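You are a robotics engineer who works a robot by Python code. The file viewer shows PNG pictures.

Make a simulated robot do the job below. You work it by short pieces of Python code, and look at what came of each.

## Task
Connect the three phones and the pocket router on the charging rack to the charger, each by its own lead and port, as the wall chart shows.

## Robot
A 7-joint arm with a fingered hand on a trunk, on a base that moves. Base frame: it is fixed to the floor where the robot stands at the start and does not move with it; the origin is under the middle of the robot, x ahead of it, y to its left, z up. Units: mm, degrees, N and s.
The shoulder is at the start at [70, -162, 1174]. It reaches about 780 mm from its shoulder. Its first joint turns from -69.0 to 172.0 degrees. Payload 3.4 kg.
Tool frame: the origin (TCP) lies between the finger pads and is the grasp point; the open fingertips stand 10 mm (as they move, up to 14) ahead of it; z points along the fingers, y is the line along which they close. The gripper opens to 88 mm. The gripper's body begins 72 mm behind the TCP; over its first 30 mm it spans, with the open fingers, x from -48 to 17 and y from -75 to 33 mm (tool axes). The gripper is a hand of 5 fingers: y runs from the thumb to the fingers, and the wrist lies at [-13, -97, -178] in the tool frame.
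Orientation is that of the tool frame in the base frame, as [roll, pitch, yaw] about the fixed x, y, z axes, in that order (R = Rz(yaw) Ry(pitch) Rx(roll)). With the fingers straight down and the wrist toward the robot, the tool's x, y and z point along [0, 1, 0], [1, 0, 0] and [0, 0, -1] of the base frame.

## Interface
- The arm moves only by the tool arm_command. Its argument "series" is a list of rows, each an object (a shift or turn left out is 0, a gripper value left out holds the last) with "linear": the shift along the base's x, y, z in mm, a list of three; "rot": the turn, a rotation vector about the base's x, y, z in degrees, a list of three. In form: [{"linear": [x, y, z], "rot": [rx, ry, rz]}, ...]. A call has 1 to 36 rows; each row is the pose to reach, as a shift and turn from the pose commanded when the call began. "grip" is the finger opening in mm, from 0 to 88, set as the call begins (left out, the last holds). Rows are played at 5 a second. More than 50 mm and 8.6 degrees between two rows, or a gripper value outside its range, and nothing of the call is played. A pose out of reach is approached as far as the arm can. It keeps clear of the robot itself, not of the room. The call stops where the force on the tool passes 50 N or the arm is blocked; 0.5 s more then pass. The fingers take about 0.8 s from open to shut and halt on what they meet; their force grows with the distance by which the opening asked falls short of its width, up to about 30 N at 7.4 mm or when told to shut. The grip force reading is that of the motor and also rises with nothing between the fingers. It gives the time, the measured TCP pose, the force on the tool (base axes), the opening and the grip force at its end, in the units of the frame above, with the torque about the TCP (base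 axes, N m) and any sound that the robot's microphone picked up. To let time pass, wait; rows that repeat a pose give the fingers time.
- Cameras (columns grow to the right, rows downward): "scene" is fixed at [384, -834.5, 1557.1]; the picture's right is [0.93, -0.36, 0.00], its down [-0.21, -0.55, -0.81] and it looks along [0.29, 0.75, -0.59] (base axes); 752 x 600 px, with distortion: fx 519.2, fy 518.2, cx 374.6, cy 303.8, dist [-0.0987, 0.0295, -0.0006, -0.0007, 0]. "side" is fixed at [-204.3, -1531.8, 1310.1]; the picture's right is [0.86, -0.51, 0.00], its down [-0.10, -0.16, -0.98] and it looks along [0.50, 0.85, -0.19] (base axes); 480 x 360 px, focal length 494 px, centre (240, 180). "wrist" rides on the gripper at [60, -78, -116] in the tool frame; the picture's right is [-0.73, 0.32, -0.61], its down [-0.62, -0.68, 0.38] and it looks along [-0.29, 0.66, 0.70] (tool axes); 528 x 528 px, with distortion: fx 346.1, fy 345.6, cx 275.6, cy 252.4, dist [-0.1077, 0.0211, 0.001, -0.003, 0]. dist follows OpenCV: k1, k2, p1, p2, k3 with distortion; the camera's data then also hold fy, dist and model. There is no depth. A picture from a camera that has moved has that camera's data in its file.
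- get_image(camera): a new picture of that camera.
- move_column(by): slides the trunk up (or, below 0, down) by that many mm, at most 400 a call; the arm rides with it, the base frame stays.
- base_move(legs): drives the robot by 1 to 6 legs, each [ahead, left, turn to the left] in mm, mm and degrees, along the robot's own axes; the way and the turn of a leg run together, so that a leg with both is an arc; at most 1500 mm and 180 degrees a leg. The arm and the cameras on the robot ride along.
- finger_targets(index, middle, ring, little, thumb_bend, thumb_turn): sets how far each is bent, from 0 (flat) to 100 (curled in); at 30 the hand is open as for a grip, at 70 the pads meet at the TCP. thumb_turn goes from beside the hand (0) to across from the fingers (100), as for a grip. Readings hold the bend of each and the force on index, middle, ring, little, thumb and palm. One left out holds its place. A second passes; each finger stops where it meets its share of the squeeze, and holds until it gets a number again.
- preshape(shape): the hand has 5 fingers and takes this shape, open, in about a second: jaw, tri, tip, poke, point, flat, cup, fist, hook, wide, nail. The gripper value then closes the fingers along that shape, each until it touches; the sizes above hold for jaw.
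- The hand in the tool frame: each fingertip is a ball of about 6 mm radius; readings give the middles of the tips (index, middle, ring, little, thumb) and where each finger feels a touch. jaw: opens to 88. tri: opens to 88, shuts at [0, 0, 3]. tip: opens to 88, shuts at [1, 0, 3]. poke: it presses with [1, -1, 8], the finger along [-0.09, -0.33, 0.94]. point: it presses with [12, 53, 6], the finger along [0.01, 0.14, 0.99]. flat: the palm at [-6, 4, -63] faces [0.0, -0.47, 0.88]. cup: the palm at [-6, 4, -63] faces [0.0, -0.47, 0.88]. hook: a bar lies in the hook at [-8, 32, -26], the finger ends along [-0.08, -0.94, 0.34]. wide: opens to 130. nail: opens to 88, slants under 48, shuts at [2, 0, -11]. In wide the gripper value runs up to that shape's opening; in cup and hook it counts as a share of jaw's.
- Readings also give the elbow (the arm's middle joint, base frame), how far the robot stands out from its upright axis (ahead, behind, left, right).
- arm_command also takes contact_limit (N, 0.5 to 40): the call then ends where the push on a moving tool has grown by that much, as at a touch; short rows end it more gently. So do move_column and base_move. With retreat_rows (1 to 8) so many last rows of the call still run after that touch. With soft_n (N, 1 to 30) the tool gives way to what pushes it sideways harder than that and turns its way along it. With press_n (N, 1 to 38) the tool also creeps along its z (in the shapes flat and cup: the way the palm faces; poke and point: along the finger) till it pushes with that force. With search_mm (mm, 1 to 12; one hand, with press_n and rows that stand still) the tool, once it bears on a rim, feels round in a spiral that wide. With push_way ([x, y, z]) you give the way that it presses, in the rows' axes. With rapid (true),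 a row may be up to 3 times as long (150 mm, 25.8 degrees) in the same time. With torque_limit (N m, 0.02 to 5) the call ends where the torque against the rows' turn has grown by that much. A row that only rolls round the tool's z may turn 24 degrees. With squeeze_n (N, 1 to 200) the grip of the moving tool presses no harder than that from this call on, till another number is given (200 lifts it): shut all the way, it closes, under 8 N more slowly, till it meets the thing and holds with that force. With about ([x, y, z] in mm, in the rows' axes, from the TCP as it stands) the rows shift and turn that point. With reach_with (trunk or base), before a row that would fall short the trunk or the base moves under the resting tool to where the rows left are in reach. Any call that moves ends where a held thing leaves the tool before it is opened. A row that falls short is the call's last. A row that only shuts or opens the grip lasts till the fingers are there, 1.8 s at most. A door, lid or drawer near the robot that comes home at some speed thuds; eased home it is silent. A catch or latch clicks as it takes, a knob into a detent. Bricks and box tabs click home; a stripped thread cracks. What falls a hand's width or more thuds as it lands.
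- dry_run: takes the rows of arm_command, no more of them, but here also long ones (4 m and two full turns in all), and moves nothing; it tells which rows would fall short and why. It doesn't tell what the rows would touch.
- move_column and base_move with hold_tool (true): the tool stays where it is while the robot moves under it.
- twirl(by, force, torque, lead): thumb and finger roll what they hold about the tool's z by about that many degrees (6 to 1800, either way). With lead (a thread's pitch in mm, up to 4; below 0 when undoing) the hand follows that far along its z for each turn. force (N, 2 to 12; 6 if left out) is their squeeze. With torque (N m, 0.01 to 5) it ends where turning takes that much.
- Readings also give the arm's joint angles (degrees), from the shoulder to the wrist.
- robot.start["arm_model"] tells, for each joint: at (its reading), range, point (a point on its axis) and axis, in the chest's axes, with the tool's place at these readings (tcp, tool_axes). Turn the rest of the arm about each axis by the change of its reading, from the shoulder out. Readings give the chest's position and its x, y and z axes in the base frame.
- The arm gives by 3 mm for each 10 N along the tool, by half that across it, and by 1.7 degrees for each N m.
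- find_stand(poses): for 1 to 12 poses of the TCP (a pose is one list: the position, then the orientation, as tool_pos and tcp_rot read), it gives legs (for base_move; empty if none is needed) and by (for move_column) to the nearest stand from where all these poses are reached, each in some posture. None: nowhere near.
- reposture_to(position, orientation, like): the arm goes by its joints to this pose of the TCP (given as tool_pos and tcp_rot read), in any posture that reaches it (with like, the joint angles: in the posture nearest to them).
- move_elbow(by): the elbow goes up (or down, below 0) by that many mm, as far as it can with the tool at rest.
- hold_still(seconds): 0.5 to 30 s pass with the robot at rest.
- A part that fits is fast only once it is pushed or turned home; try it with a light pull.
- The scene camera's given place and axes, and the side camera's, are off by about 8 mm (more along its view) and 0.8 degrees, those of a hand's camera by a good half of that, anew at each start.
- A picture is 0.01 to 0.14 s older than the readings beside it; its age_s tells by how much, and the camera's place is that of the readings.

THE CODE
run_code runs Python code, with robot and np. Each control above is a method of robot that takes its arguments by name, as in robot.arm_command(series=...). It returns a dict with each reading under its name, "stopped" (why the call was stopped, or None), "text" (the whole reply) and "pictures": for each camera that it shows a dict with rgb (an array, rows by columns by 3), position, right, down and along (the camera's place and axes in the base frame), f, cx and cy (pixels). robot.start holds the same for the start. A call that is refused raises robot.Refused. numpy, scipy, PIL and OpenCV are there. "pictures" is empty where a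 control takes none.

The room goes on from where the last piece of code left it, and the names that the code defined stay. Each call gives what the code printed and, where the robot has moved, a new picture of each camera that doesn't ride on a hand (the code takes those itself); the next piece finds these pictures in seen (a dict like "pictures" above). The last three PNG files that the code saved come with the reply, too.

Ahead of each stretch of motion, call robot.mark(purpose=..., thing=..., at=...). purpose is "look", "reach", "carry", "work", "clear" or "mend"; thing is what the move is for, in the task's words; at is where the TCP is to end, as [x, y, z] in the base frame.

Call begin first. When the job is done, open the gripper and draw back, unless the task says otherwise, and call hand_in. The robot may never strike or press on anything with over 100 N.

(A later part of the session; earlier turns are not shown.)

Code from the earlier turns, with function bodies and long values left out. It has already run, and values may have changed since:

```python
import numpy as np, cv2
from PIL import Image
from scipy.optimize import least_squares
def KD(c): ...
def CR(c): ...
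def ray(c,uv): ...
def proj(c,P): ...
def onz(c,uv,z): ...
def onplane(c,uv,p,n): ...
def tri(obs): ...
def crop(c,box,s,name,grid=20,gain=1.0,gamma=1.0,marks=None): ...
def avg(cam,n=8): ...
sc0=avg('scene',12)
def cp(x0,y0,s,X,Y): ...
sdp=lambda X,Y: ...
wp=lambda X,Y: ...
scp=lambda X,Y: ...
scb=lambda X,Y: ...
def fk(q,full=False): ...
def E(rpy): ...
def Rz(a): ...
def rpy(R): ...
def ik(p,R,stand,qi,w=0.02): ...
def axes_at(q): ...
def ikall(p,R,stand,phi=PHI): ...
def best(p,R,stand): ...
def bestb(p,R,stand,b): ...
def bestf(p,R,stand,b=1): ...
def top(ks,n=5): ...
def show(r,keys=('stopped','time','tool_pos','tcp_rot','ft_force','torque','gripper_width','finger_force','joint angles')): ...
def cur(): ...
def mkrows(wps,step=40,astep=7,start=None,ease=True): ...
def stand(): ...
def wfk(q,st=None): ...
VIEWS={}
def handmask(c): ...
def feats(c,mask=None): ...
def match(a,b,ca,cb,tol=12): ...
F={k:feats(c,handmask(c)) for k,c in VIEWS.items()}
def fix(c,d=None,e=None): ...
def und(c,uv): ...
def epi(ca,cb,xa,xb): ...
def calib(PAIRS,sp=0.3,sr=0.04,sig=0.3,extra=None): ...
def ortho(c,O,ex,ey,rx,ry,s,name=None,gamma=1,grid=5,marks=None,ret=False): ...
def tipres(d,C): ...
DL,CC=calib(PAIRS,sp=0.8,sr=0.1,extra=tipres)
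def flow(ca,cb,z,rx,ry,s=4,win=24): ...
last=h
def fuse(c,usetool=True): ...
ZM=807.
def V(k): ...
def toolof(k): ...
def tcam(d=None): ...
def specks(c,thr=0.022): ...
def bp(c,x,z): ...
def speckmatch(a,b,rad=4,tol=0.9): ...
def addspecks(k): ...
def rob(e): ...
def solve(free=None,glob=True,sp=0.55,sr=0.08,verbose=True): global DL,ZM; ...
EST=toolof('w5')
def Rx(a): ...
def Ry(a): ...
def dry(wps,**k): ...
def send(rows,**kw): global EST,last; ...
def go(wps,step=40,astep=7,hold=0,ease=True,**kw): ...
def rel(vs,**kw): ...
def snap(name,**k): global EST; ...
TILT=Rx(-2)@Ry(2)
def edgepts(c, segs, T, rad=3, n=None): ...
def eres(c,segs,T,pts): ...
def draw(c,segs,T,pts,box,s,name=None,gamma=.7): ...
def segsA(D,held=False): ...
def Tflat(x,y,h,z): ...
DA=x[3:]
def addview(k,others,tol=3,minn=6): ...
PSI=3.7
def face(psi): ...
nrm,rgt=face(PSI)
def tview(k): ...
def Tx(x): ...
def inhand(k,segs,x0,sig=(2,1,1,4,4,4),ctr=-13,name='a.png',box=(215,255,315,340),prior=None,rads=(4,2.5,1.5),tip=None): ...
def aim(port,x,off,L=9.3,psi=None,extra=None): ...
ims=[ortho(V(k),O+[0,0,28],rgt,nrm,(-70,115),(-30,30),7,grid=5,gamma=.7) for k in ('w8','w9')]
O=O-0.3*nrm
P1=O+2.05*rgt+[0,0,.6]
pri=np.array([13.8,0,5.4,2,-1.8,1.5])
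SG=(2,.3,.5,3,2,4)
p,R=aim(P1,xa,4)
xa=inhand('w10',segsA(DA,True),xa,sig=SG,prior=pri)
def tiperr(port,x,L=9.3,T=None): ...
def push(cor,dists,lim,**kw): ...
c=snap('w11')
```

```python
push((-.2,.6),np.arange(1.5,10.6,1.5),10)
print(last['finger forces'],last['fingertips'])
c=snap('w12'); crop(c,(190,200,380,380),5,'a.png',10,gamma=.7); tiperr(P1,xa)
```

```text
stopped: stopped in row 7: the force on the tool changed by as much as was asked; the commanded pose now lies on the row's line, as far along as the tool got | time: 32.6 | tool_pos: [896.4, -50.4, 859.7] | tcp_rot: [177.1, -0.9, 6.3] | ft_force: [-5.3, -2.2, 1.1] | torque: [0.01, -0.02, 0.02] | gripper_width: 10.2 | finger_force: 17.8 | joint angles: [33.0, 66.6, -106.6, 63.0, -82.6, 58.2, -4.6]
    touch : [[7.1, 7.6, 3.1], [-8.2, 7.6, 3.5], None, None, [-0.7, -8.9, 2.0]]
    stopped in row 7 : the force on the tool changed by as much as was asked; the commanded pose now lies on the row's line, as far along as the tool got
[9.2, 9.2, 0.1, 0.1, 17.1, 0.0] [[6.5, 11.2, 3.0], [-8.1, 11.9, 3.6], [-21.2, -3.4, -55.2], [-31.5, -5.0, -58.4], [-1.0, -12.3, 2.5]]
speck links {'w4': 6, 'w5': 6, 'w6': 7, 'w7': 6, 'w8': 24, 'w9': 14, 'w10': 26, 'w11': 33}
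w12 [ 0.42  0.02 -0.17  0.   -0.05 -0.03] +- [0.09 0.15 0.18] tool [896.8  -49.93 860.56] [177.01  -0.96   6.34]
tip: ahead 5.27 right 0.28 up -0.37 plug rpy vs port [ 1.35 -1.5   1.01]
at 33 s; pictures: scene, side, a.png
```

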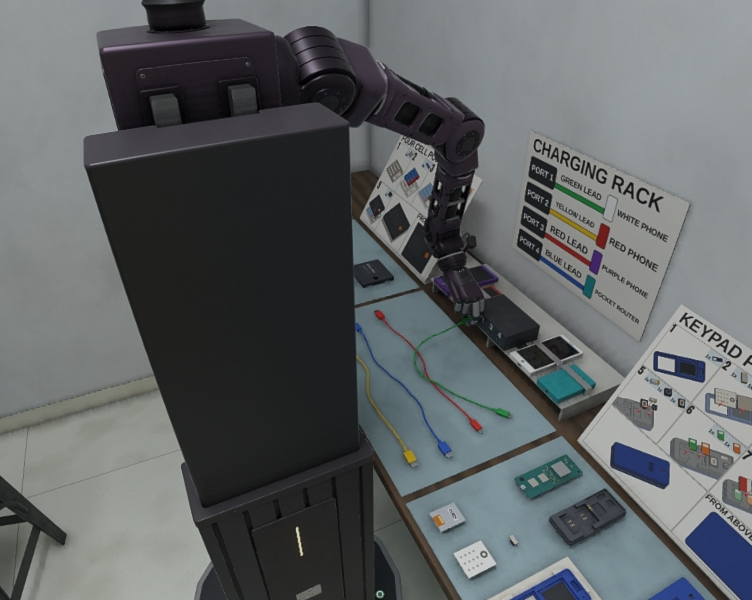

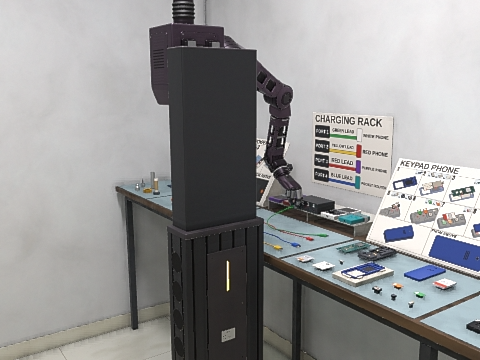

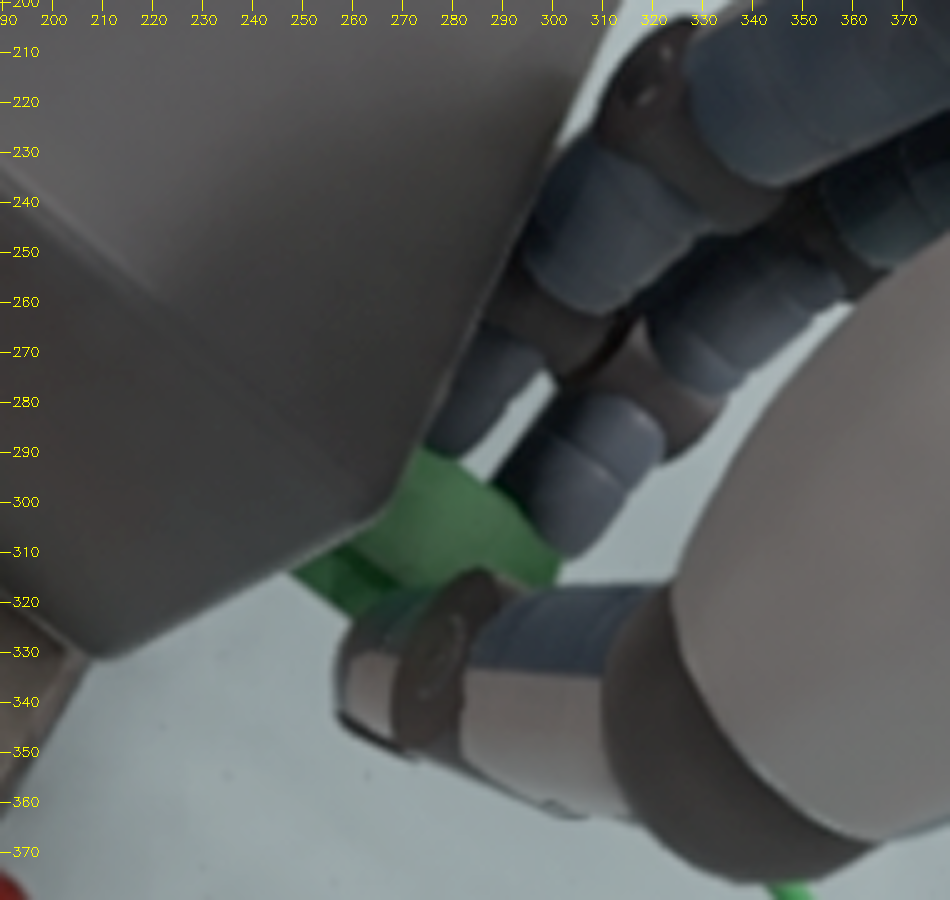

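```python
send([{'linear':[0,0,0]}]*8,press_n=17,push_way=[float(v) for v in nrm])
print(last['text'])
c=snap('w13'); crop(c,(190,200,380,380),5,'a.png',10,gamma=.7); tiperr(P1,xa)
```

```text
stopped: None | time: 34.4 | tool_pos: [899.9, -50.0, 859.1] | tcp_rot: [177.2, -1.2, 6.3] | ft_force: [-16.0, -3.6, 1.3] | torque: [0.03, -0.13, -0.22] | gripper_width: 9.6 | finger_force: 17.5 | joint angles: [32.6, 66.2, -106.4, 61.4, -82.0, 58.0, -5.9]
    mean force : [-12.92, -3.71, 1.81]
    touch : [[6.3, 8.6, 2.5], [-6.0, 6.6, 3.2], None, None, [-0.3, -7.7, 2.0]]
    heard : snap
time: 34.4
tool_pos: [899.9, -50.0, 859.1]
tcp_rot: [177.2, -1.2, 6.3]
ft_force: [-16.0, -3.6, 1.3]
mean force: [-12.92, -3.71, 1.81]
torque: [0.03, -0.13, -0.22]
gripper_width: 9.6
finger_force: 17.5
shape: tri
bend: [66.0, 66.0, 100.0, 100.0, 65.0, 100.0]
finger forces: [16.4, 9.9, 0.1, 0.0, 17.9, 0.0]
fingertips: [[6.5, 11.2, 3.0], [-5.9, 10.9, 2.6], [-21.2, -3.4, -55.2], [-31.5, -5.0, -58.4], [0.0, -11.5, 2.3]]
touch: [[6.3, 8.6, 2.5], [-6.0, 6.6, 3.2], -, -, [-0.3, -7.7, 2.0]]
joint angles: [32.6, 66.2, -106.4, 61.4, -82.0, 58.0, -5.9]
elbow: [828.2, -36.8, 1275.2]
joints allow a turn about the tool's z of: [60.0, -80.0]
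trunk travel left (down, up): [-892.0, 48.0]
robot x, y, heading: [405.3, -217.8, 95.3]
stands out: [278.0, 261.0, 261.0, 578.0]
chest position: [406.8, -217.2, 1405.7]
chest axes: [[-0.0876, 0.9962, 0.0006], [-0.9962, -0.0876, -0.0011], [-0.001, -0.0007, 1.0]]
heard: snap
speck links {'w4': 7, 'w5': 7, 'w6': 10, 'w7': 7, 'w8': 24, 'w9': 14, 'w10': 31, 'w11': 29, 'w12': 26}
w13 [-0.17  0.13  0.56  0.07  0.01  0.04] +- [0.08 0.11 0.16] tool [899.48 -49.22 860.08] [177.24  -1.16   6.41]
tip: ahead 8.01 right -0.31 up -0.78 plug rpy vs port [ 1.59 -1.31  0.94]
at 34 s; pictures: scene, side, a.png
```

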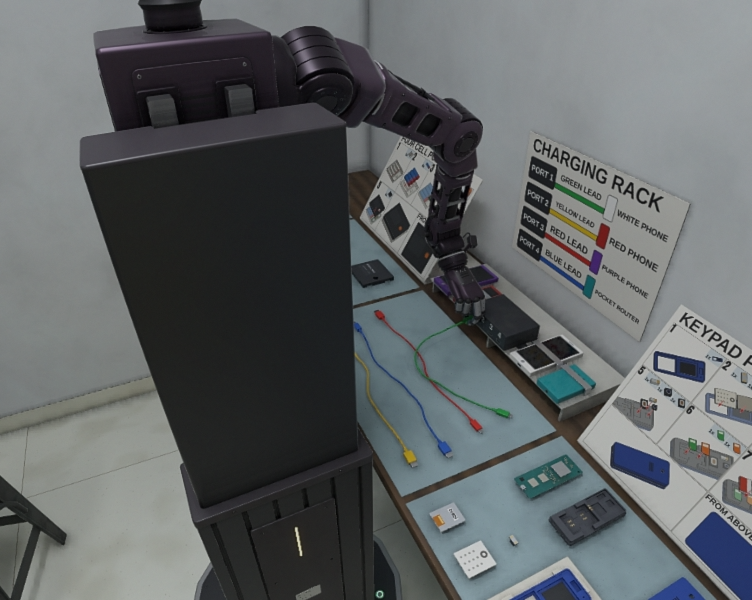

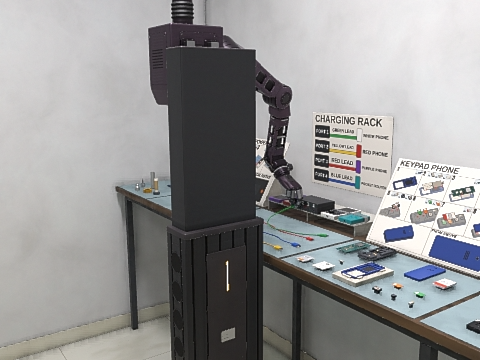

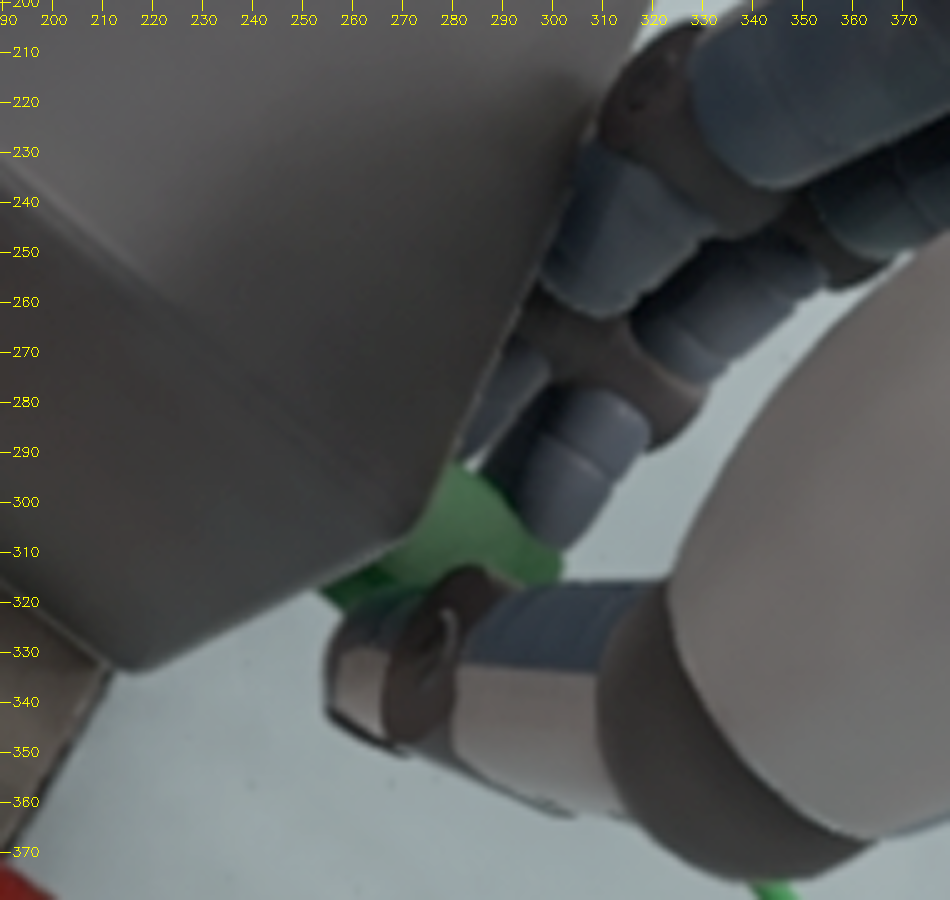

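```python
send([{'linear':[0,0,0]}]*5,press_n=2.5,push_way=[float(v) for v in -nrm])
print(last['finger forces'],last['fingertips'])
c=snap('w14'); crop(c,(190,200,380,380),5,'a.png',10,gamma=.7); tiperr(P1,xa)
S=avg('scene',8); crop(S,(390,290,560,450),7,'b.png',10,gamma=.8)
```

```text
stopped: None | time: 35.6 | tool_pos: [895.4, -49.6, 860.3] | tcp_rot: [177.3, -1.6, 7.0] | ft_force: [4.8, 1.1, 0.3] | torque: [0.02, -0.04, 0.04] | gripper_width: 9.2 | finger_force: 17.9 | joint angles: [33.5, 67.0, -106.9, 65.2, -84.8, 57.8, -1.8]
    mean force : [-1.33, -0.04, 1.34]
    touch : [[8.0, 7.8, 3.4], [-6.6, 6.3, 3.5], None, None, [3.5, -8.9, 2.6]]
[9.1, 6.9, 0.0, 0.0, 17.6, 0.0] [[7.6, 11.7, 2.3], [-5.6, 8.9, 3.0], [-21.2, -3.4, -55.2], [-31.5, -5.0, -58.4], [4.0, -13.2, 2.5]]
speck links {'w4': 6, 'w5': 6, 'w6': 7, 'w7': 6, 'w8': 23, 'w9': 13, 'w10': 27, 'w11': 26, 'w12': 28, 'w13': 25}
w14 [ 0.16 -0.09  0.12  0.02 -0.04 -0.08] +- [0.09 0.17 0.16] tool [895.29 -48.23 859.77] [177.3   -1.62   6.9 ]
tip: ahead 3.94 right -1.76 up -0.91 plug rpy vs port [ 1.67 -0.85  0.45]
at 36 s; pictures: scene, side, a.png, b.png
```

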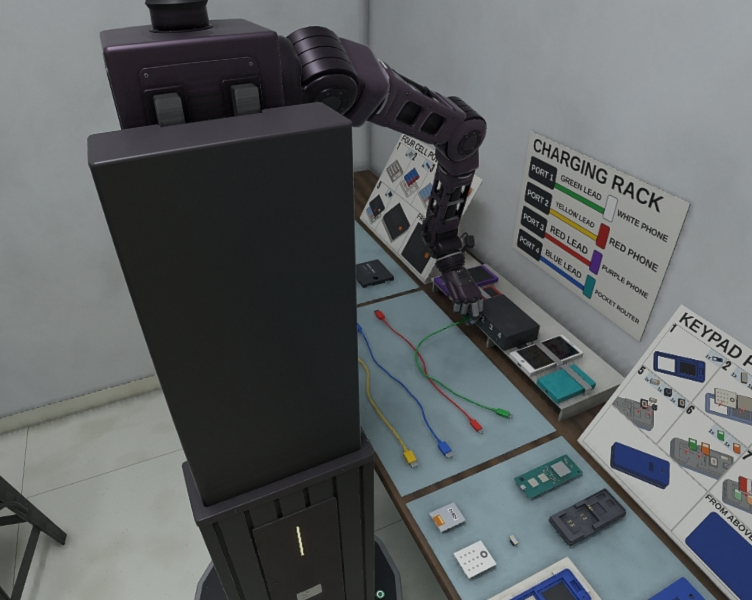

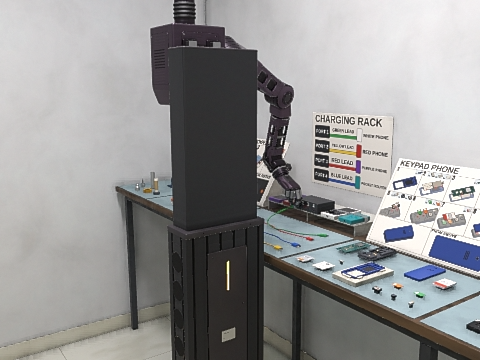

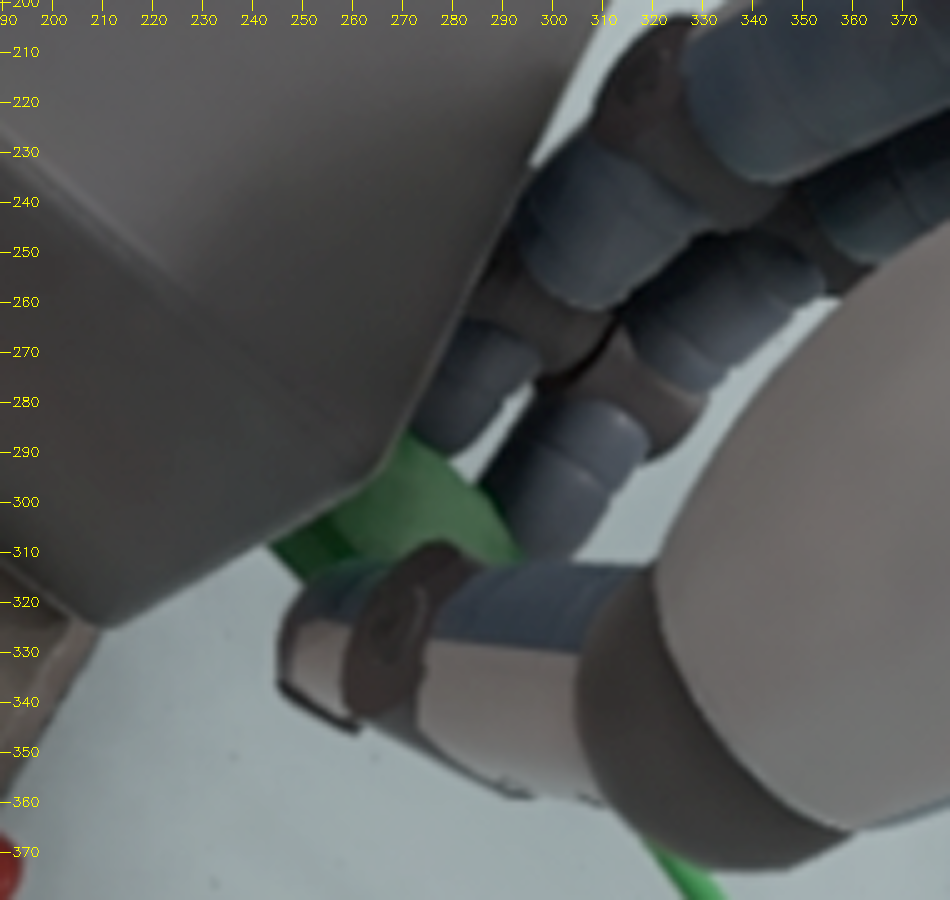

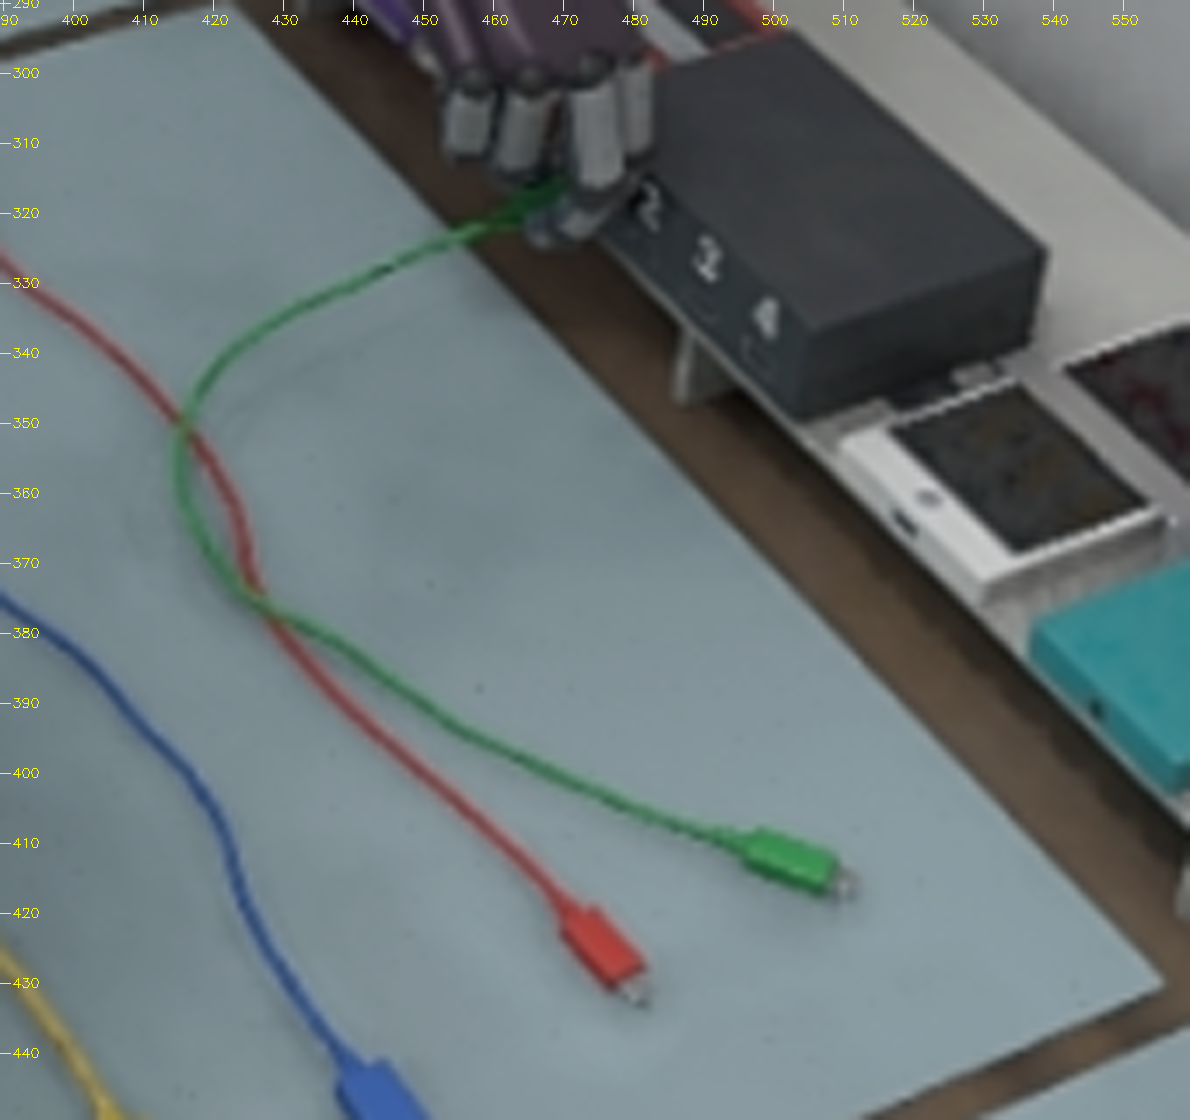

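```python
solve(verbose=False); print(DL,ZM)
KP=[(O+rgt*(2.1+30*i)+[0,0,18],uv) for i,uv in enumerate([scp(400,455),scp(462,517),scp(528,577),scp(596,644)])]
KP+=[(onz(V('w3'),(189,223.2),ZM),scb(676,62)),(onz(V('w9'),(291,83.5),ZM),(555.3,430.3))]
KP+=[(np.array([812.3,111.4,ZM+6]),scb(558,153)),(onz(V('w3'),(139,440),ZM+9)-[0,0,3],scb(420,208)),(onz(V('w2'),(300.5,497),ZM+8)-[0,0,2.5],scb(177,295))]
Fs=feats(sc0); SM=[]
for k in ['w0','w1','w2','w3','w8','w9']:
    if k not in F: F[k]=feats(VIEWS[k],handmask(VIEWS[k]))
    o=match(F[k],Fs,V(k),sc0,15); print(k,len(o))
    if len(o)>3: SM.append((k,und(VIEWS[k],[x[0] for x in o]),und(sc0,[x[1] for x in o])))
def fs(d):
    c=fix(sc0,d); return np.r_[np.concatenate([rob((proj(c,P)-uv)/.4) for P,uv in KP]),np.concatenate([rob(epi(V(k),c,a,b)/.4) for k,a,b in SM]),d[:3]/10,d[3:]/1]
r=least_squares(lambda d:np.r_[np.concatenate([(proj(fix(sc0,d),P)-uv)/.4 for P,uv in KP]),d[:3]/10,d[3:]],np.zeros(6))
r=least_squares(fs,r.x); DS=r.x; print(DS,[np.round(proj(fix(sc0,DS),P)-uv,1) for P,uv in KP])
SC=lambda c:fix(c,DS)
def topmap(c,name='a.png',z=None,rx=(590,960),ry=(-380,170),s=2.4):
    return ortho(c,[0,0,ZM+5 if z is None else z],[0,-1,0],[1,0,0],(-ry[1],-ry[0]),rx,s,name,grid=20,gamma=.8)
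topmap(SC(S))
print('white port',tri([(V('w3'),(486,431.7)),(SC(sc0),scp(753,877))]),'router',tri([(V('w3'),(520,462.8)),(SC(sc0),scp(975,1090))]))
ims=[ortho(c,O,rgt,[0,0,1],(120,290),(-20,15),8,grid=5,gamma=.9) for c in (V('w3'),SC(sc0))]
Image.fromarray(np.vstack(ims)).save('b.png')
```

```text
[-4.68  4.6   3.46 -0.23  0.01 -0.11] 803.0786176506302
w0 119
w1 52
w2 20
w3 10
w8 5
w9 2
[-1.48  1.19 13.91  0.74 -0.21  0.32] [array([ 0.3, -0.3]), array([ 0.3, -0.6]), array([ 0.1, -0.3]), array([-0.1, -0.6]), array([-0.2, -0.2]), array([3.2, 2.5]), array([-0. , -0.1]), array([-0.4, -0.2]), array([0.1, 0.5])]
white port (array([ 924.22, -211.5 ,  849.6 ]), [0.1, 0.1]) router (array([ 930.17, -295.96,  850.94]), [0.1, 0.1])
at 36 s; pictures: a.png, b.png
```

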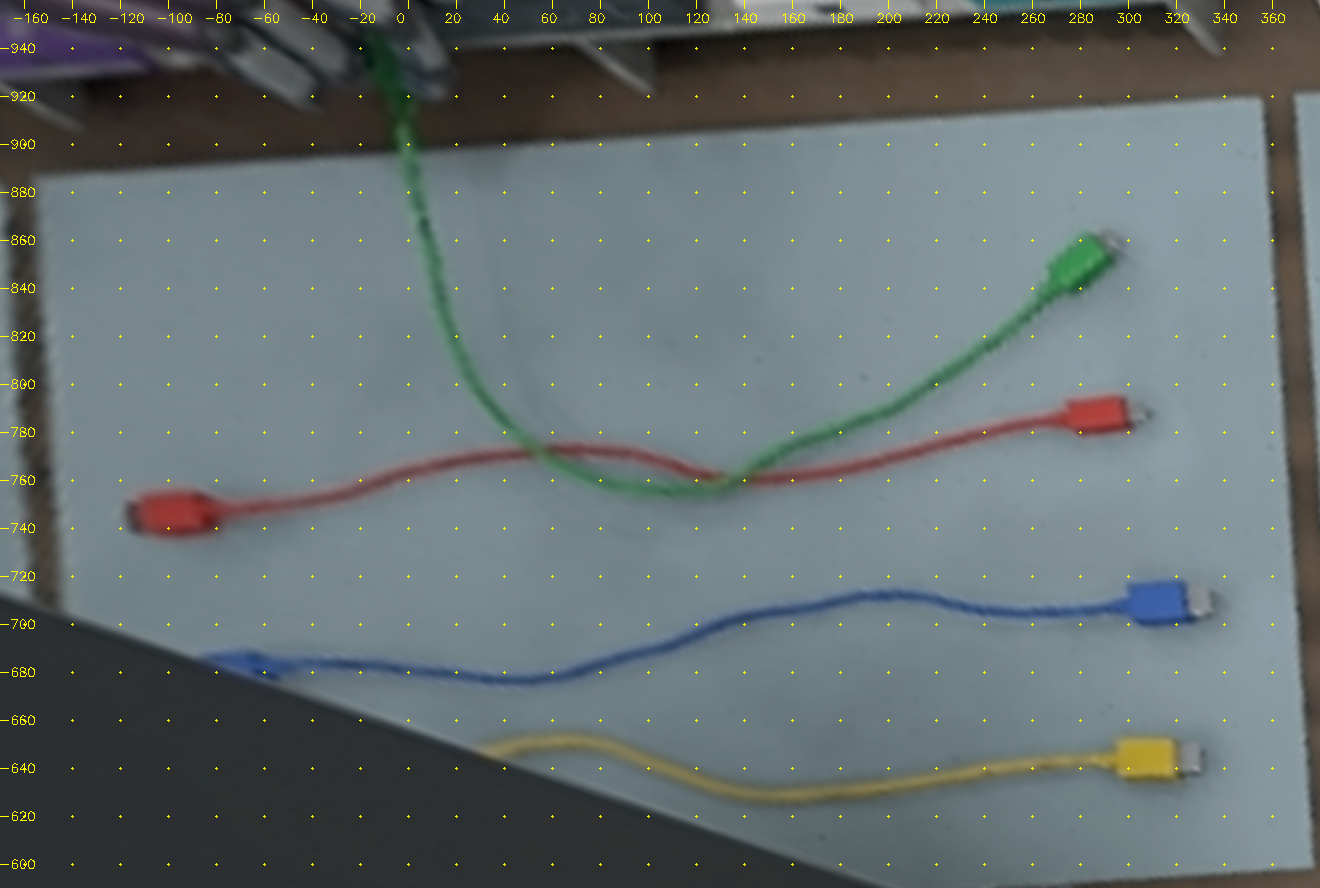

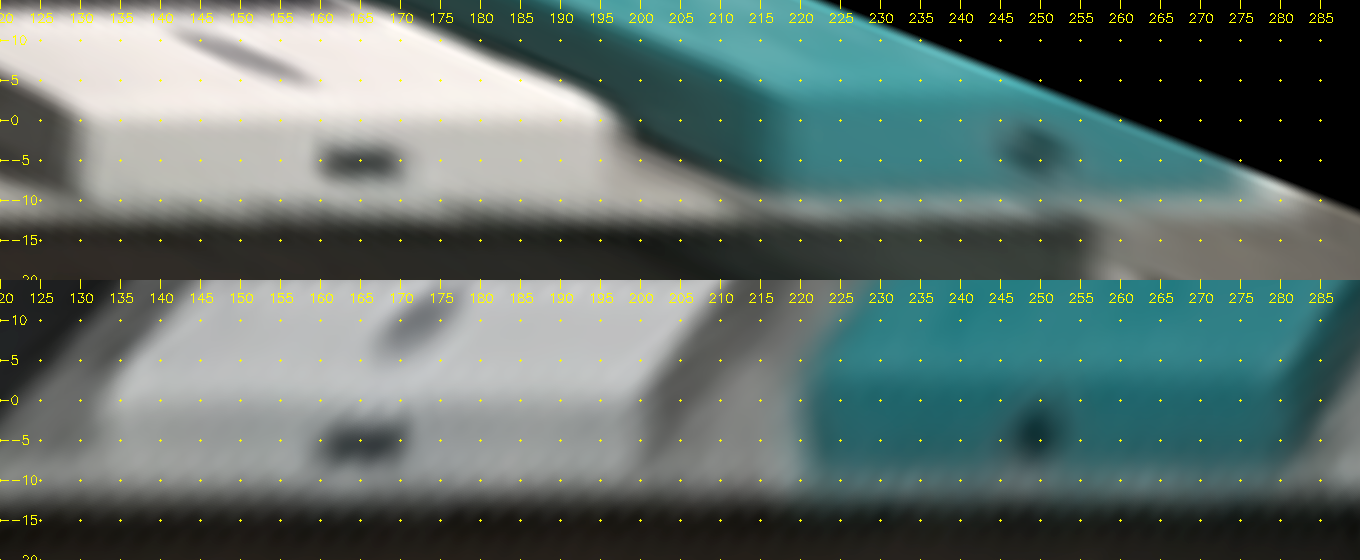

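```python
robot.mark(purpose='clear',thing='green lead, charger plug',at=[880,-50,890])
send([{'linear':[0,0,0]}],grip=25)
robot.mark(purpose='reach',thing='green lead, phone plug',at=[849,-278,812])
go([([890,-50,880],None),([835,-88,895],E([180,0,-10])@TILT)],step=25)
c=snap('w15'); crop(c,(0,0,528,528),2,'a.png',50,gamma=.8)
ortho(c,P1+[0,0,4.5],rgt,nrm,(-25,25),(-40,10),18,'b.png',gamma=.7)
```

```text
stopped: None | time: 38.2 | tool_pos: [897.0, -49.8, 861.5] | tcp_rot: [177.3, -1.6, 7.0] | ft_force: [-0.1, -0.3, -0.2] | torque: [-0.01, -0.02, 0.0] | gripper_width: 24.5 | finger_force: 0.0 | joint angles: [33.4, 67.1, -106.8, 64.7, -84.4, 57.9, -2.6]
    mean force : [1.04, 0.1, 0.19]
stopped: None | time: 39.8 | tool_pos: [831.8, -91.1, 895.1] | tcp_rot: [177.9, -1.4, -10.2] | ft_force: [-0.3, 0.0, 0.6] | torque: [0.0, 0.0, 0.04] | gripper_width: 24.5 | finger_force: 0.0 | joint angles: [32.9, 77.1, -106.1, 86.9, -82.8, 54.5, 18.5]
speck links {'w2': 6, 'w3': 10, 'w4': 13, 'w5': 15, 'w6': 15, 'w7': 11, 'w8': 28, 'w9': 41, 'w10': 21, 'w11': 19, 'w12': 19, 'w13': 21, 'w14': 21}
w15 [ 0.32  0.91  0.1  -0.09 -0.04 -0.01] +- [0.09 0.15 0.11] tool [832.35 -89.01 895.54] [177.72  -1.51 -10.22]
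at 40 s; pictures: scene, side, a.png, b.png
```

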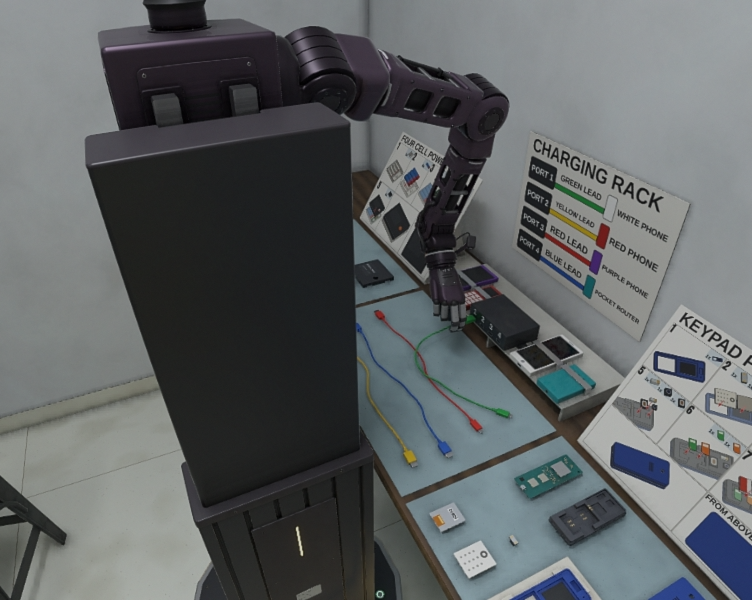

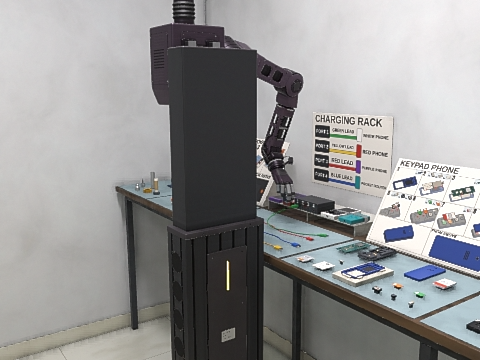

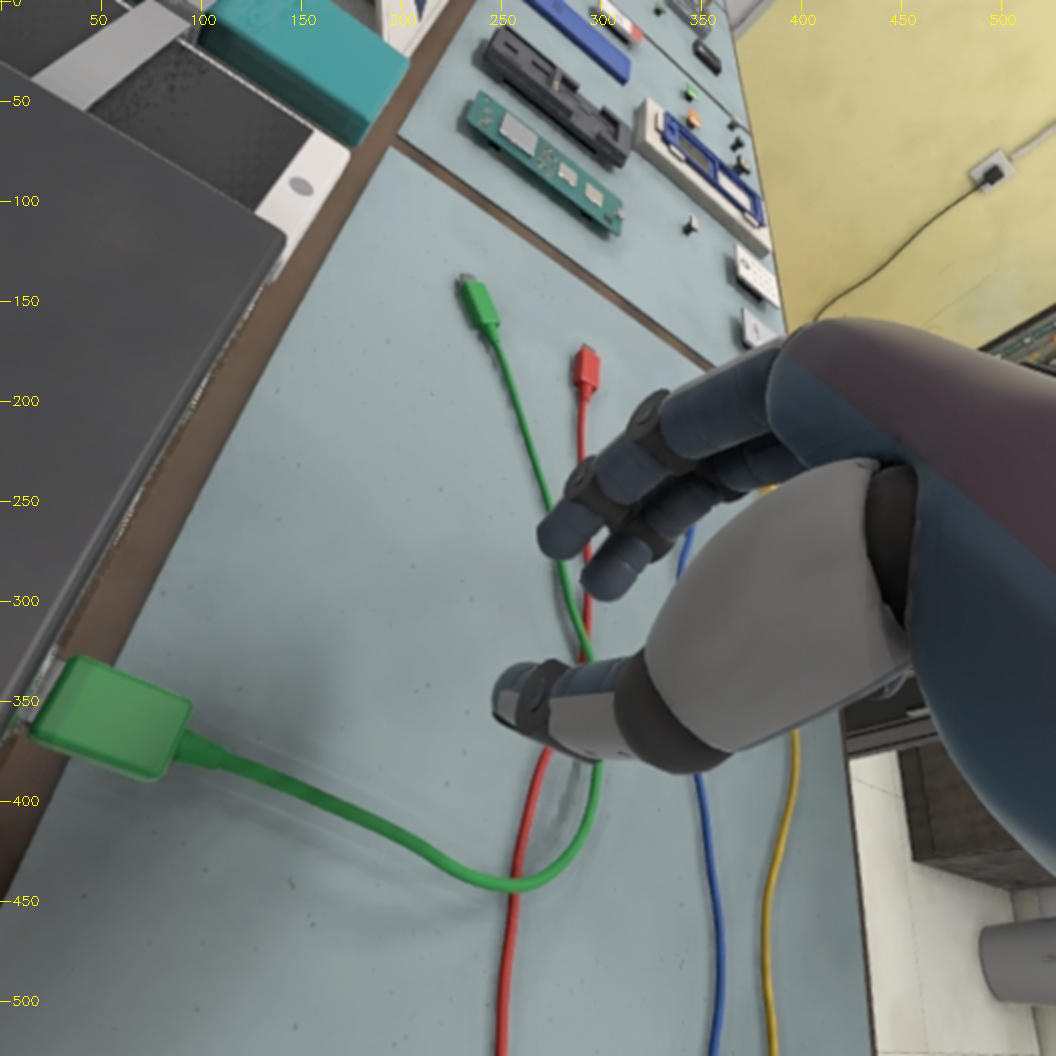

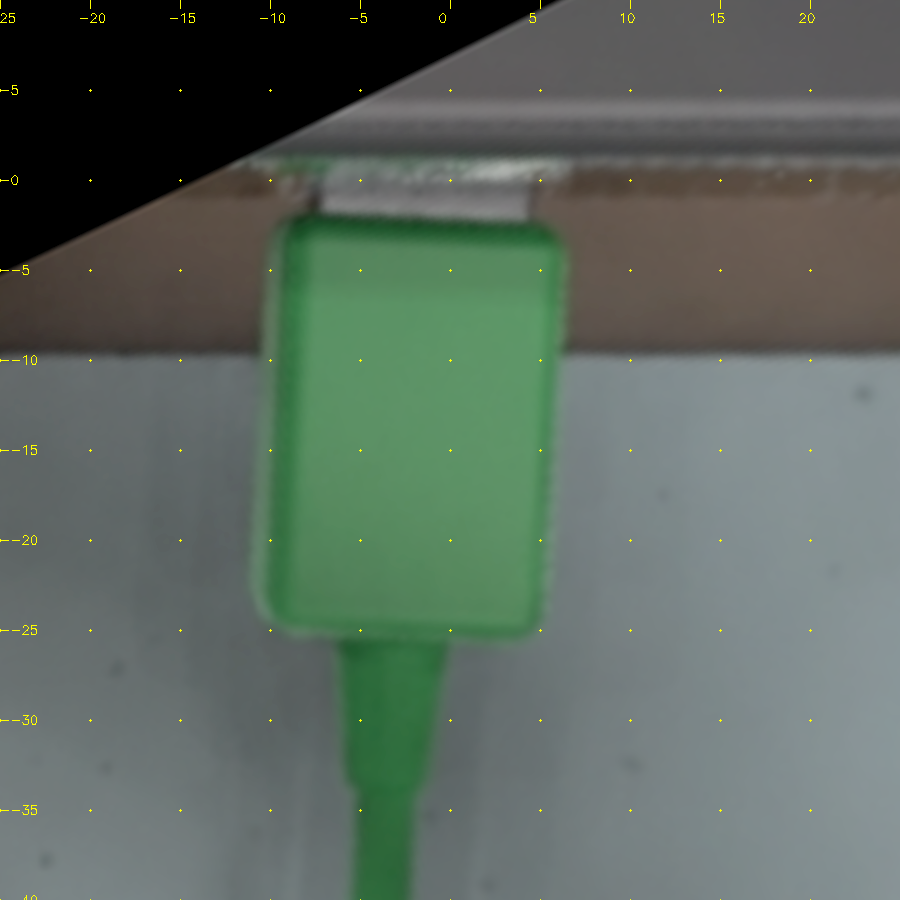

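```python
ortho(c,[0,0,ZM+7],[1,0,0],[0,1,0],(770,875),(-315,-245),10,'a.png',gamma=.8)
wps=[([848,-277,842],E([180,0,-57])@TILT)]
dry(wps+[([848,-277,812],None)])
go(wps,step=35,grip=22)
c=snap('w16'); crop(c,(0,0,528,528),2,'b.png',50,gamma=.8)
ims=[ortho(V(k),[0,0,ZM+7],[1,0,0],[0,1,0],(825,875),(-305,-255),14,gamma=.8) for k in ('w15','w16')]
Image.fromarray(np.hstack(ims)).save('c.png')
```

```text
9 rows: every row is in reach
stopped: None | time: 42.5 | tool_pos: [848.9, -277.6, 841.8] | tcp_rot: [178.2, -2.3, -57.1] | ft_force: [0.3, -0.1, -0.9] | torque: [0.0, -0.01, 0.0] | gripper_width: 22.4 | finger_force: 0.1 | joint angles: [-15.0, 66.0, -90.2, 54.5, -8.7, 44.5, -23.5]
speck links {'w9': 6, 'w15': 22}
w16 [-0.7  -0.35 -0.37 -0.02  0.01  0.02] +- [0.16 0.18 0.23] tool [ 848.06 -277.05  842.  ] [178.12  -2.28 -56.98]
at 43 s; pictures: scene, side, a.png, b.png, c.png
```

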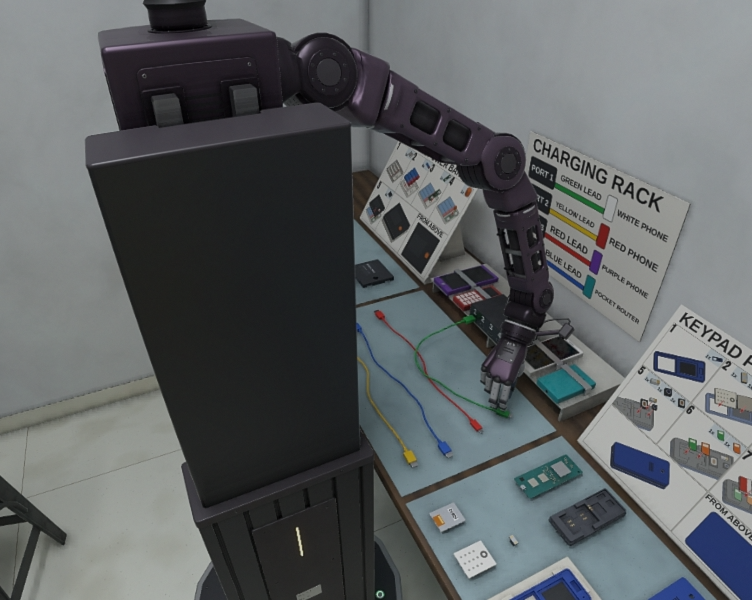

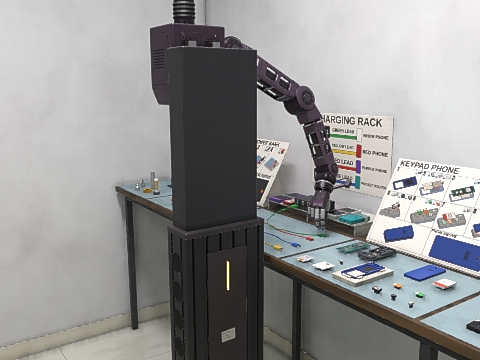

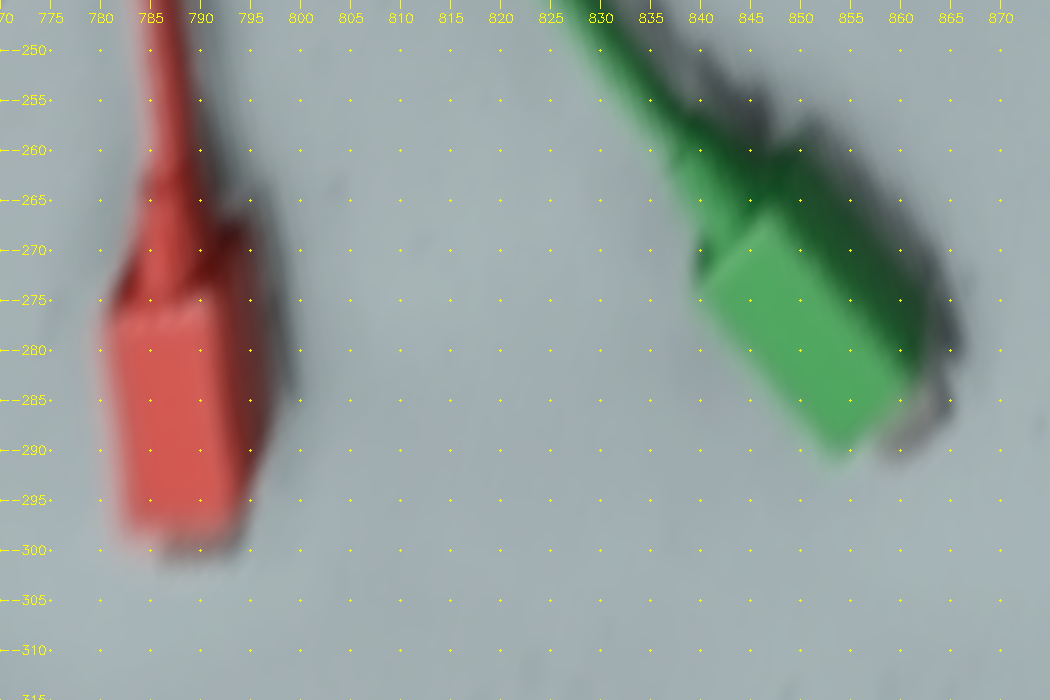

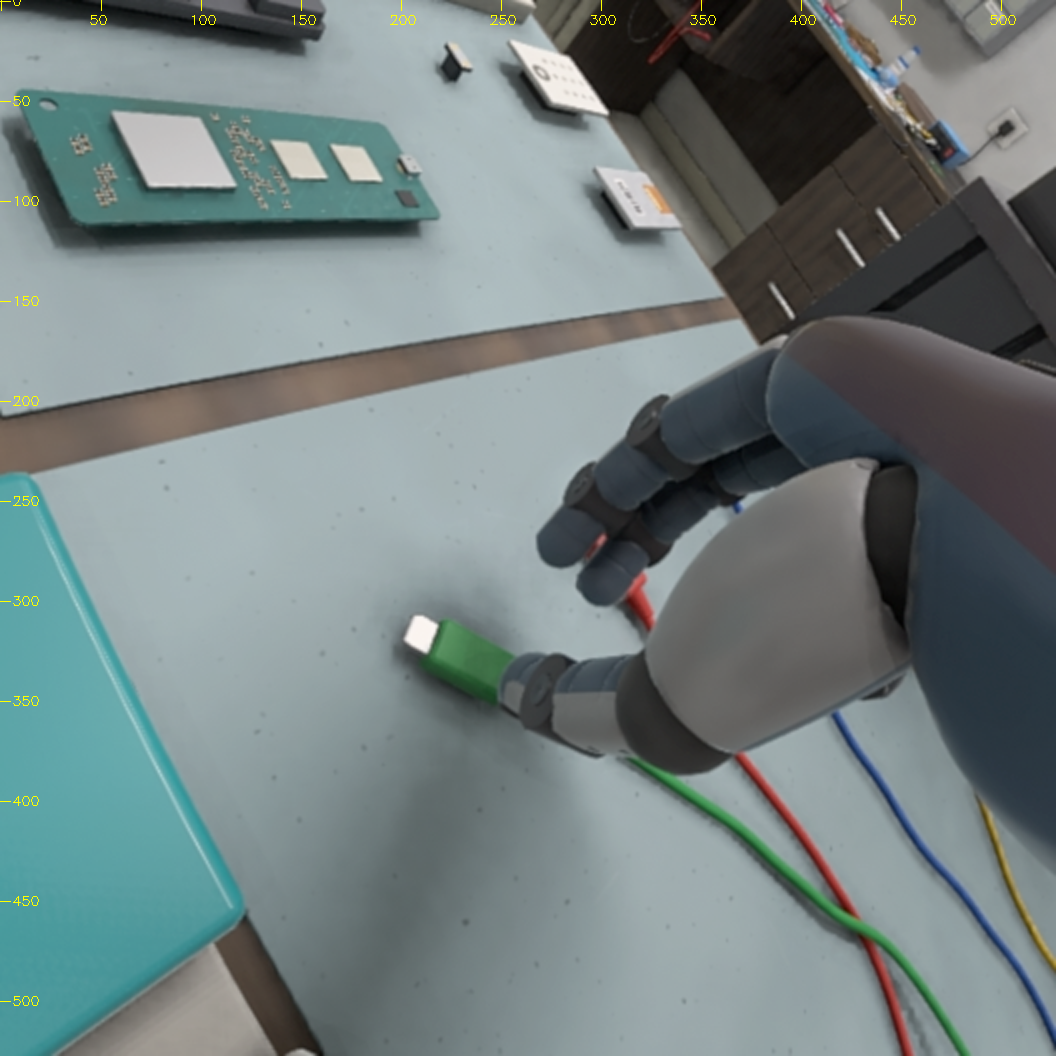

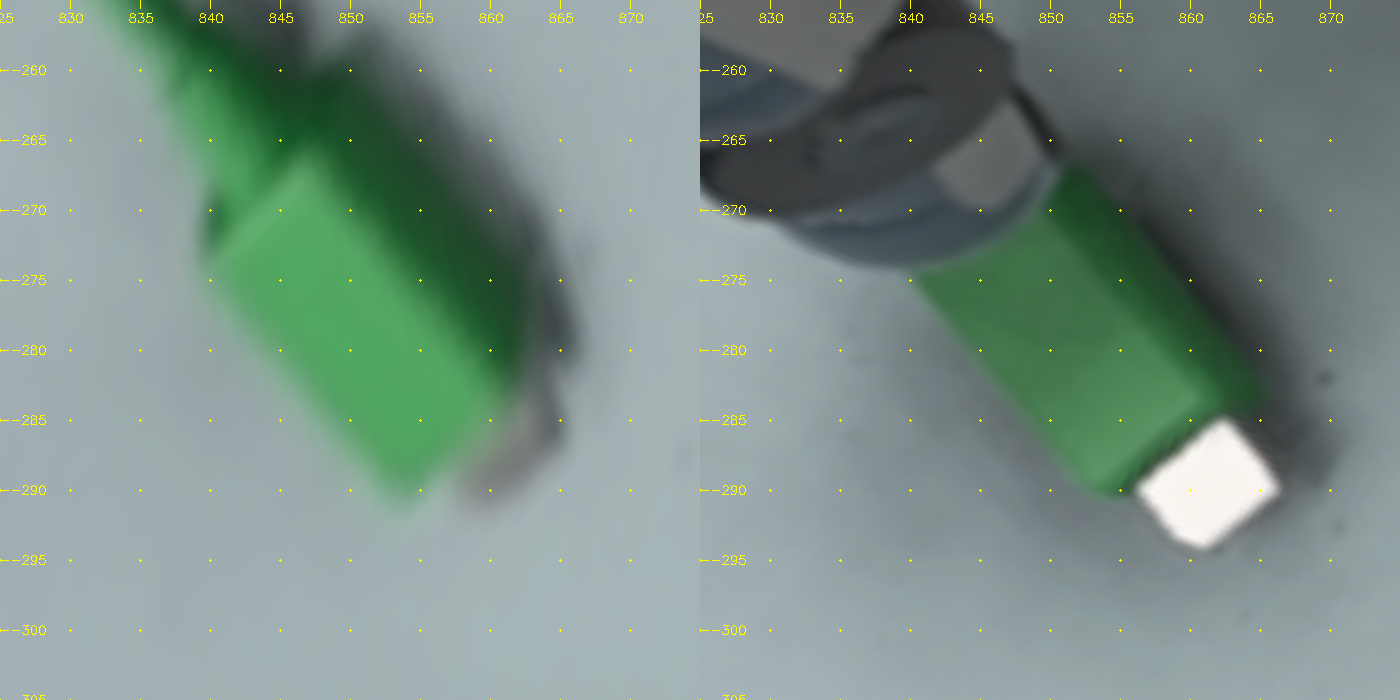

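```python
solve(['w15','w16'],glob=False); EST=toolof('w16')
def segsC(D,mode='front',c=0.5):
    w,t,L,W,T,LB=D; r=0.35
    sh=[((.8,w,-t),(L-2,w,-t)),((.8,-w,-t),(L-.8,-w+.1,-t+.1)),((L,-w+c+.8,-t+c),(L,w-c-.8,-t+c)),((0,-w+1,-t),(0,w-1,-t))]
    if mode=='front': return sh+[((-2,-W+r,T-r),(-14,-W+r,T-r)),((-2,W-r,-T+r),(-18,W-r,-T+r))]
    if mode=='held': return sh+[((-1.5,-W+r,T-r),(-5,-W+r,T-r)),((1.5,-w,t),(L-2,-w,t))]
    if mode=='back': return [((-2,W-r,-T+r),(-LB+2,W-r,-T+r)),((-2,-W+.6,-T+.1),(-LB+2,-W+.6,-T+.1)),((-LB+.5,-W+1.5,-T+.2),(-LB+.5,W-1.5,-T+.2)),((-r,-W+1.5,-T+r),(-r,W-1.5,-T+r))]
def fitflat(ksm,x0,D0,segf,sD=1.,rads=(3,2,1.5),name='a.png',s=10,half=45):
    D0=np.array(D0,float); x=np.r_[x0,D0]; Tf=lambda x:Tflat(*x[:3],ZM+x[7])
    for rad in rads:
        P={k:edgepts(V(k),segf(x[3:],m),Tf(x),rad) for k,m in ksm}
        f=lambda x:np.r_[np.concatenate([rob(eres(V(k),segf(x[3:],m),Tf(x),P[k])/.3) for k,m in ksm]),(x[3:]-D0)/sD]
        r=least_squares(f,x); x=r.x
    print('flat fit',x,round(np.median(abs(r.fun))*.3,2)); ims=[]
    for k,m in ksm[:2]:
        u=proj(V(k),Tf(x)[0]+Tf(x)[1]@[-7,0,0]).astype(int); u=np.clip(u,half,528-half)
        ims.append(draw(V(k),segf(x[3:],m),Tf(x),P[k],(u[0]-half,u[1]-half,u[0]+half,u[1]+half),s if len(ksm)==1 else 8))
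    Image.fromarray(np.hstack(ims)).save(name); return x
xs=fitflat([('w16','front'),('w15','back')],[857.5,-287,-51],[4.15,1.25,6.5,5.5,3.8,22.5],segsC)
```

```text
w15 [ 0.31  0.96  0.11 -0.1  -0.04  0.  ] +- [0.08 0.12 0.11] tool [832.35 -88.99 895.56] [177.71  -1.52 -10.21]
w16 [-0.67 -0.4  -0.32 -0.02  0.01  0.02] +- [0.17 0.2  0.24] tool [ 848.09 -277.1   842.04] [178.12  -2.28 -56.98]
flat fit [ 857.92 -287.5   -50.43    4.09    1.15    6.37    6.06    3.69   23.42] 0.04
at 43 s; pictures: a.png
```

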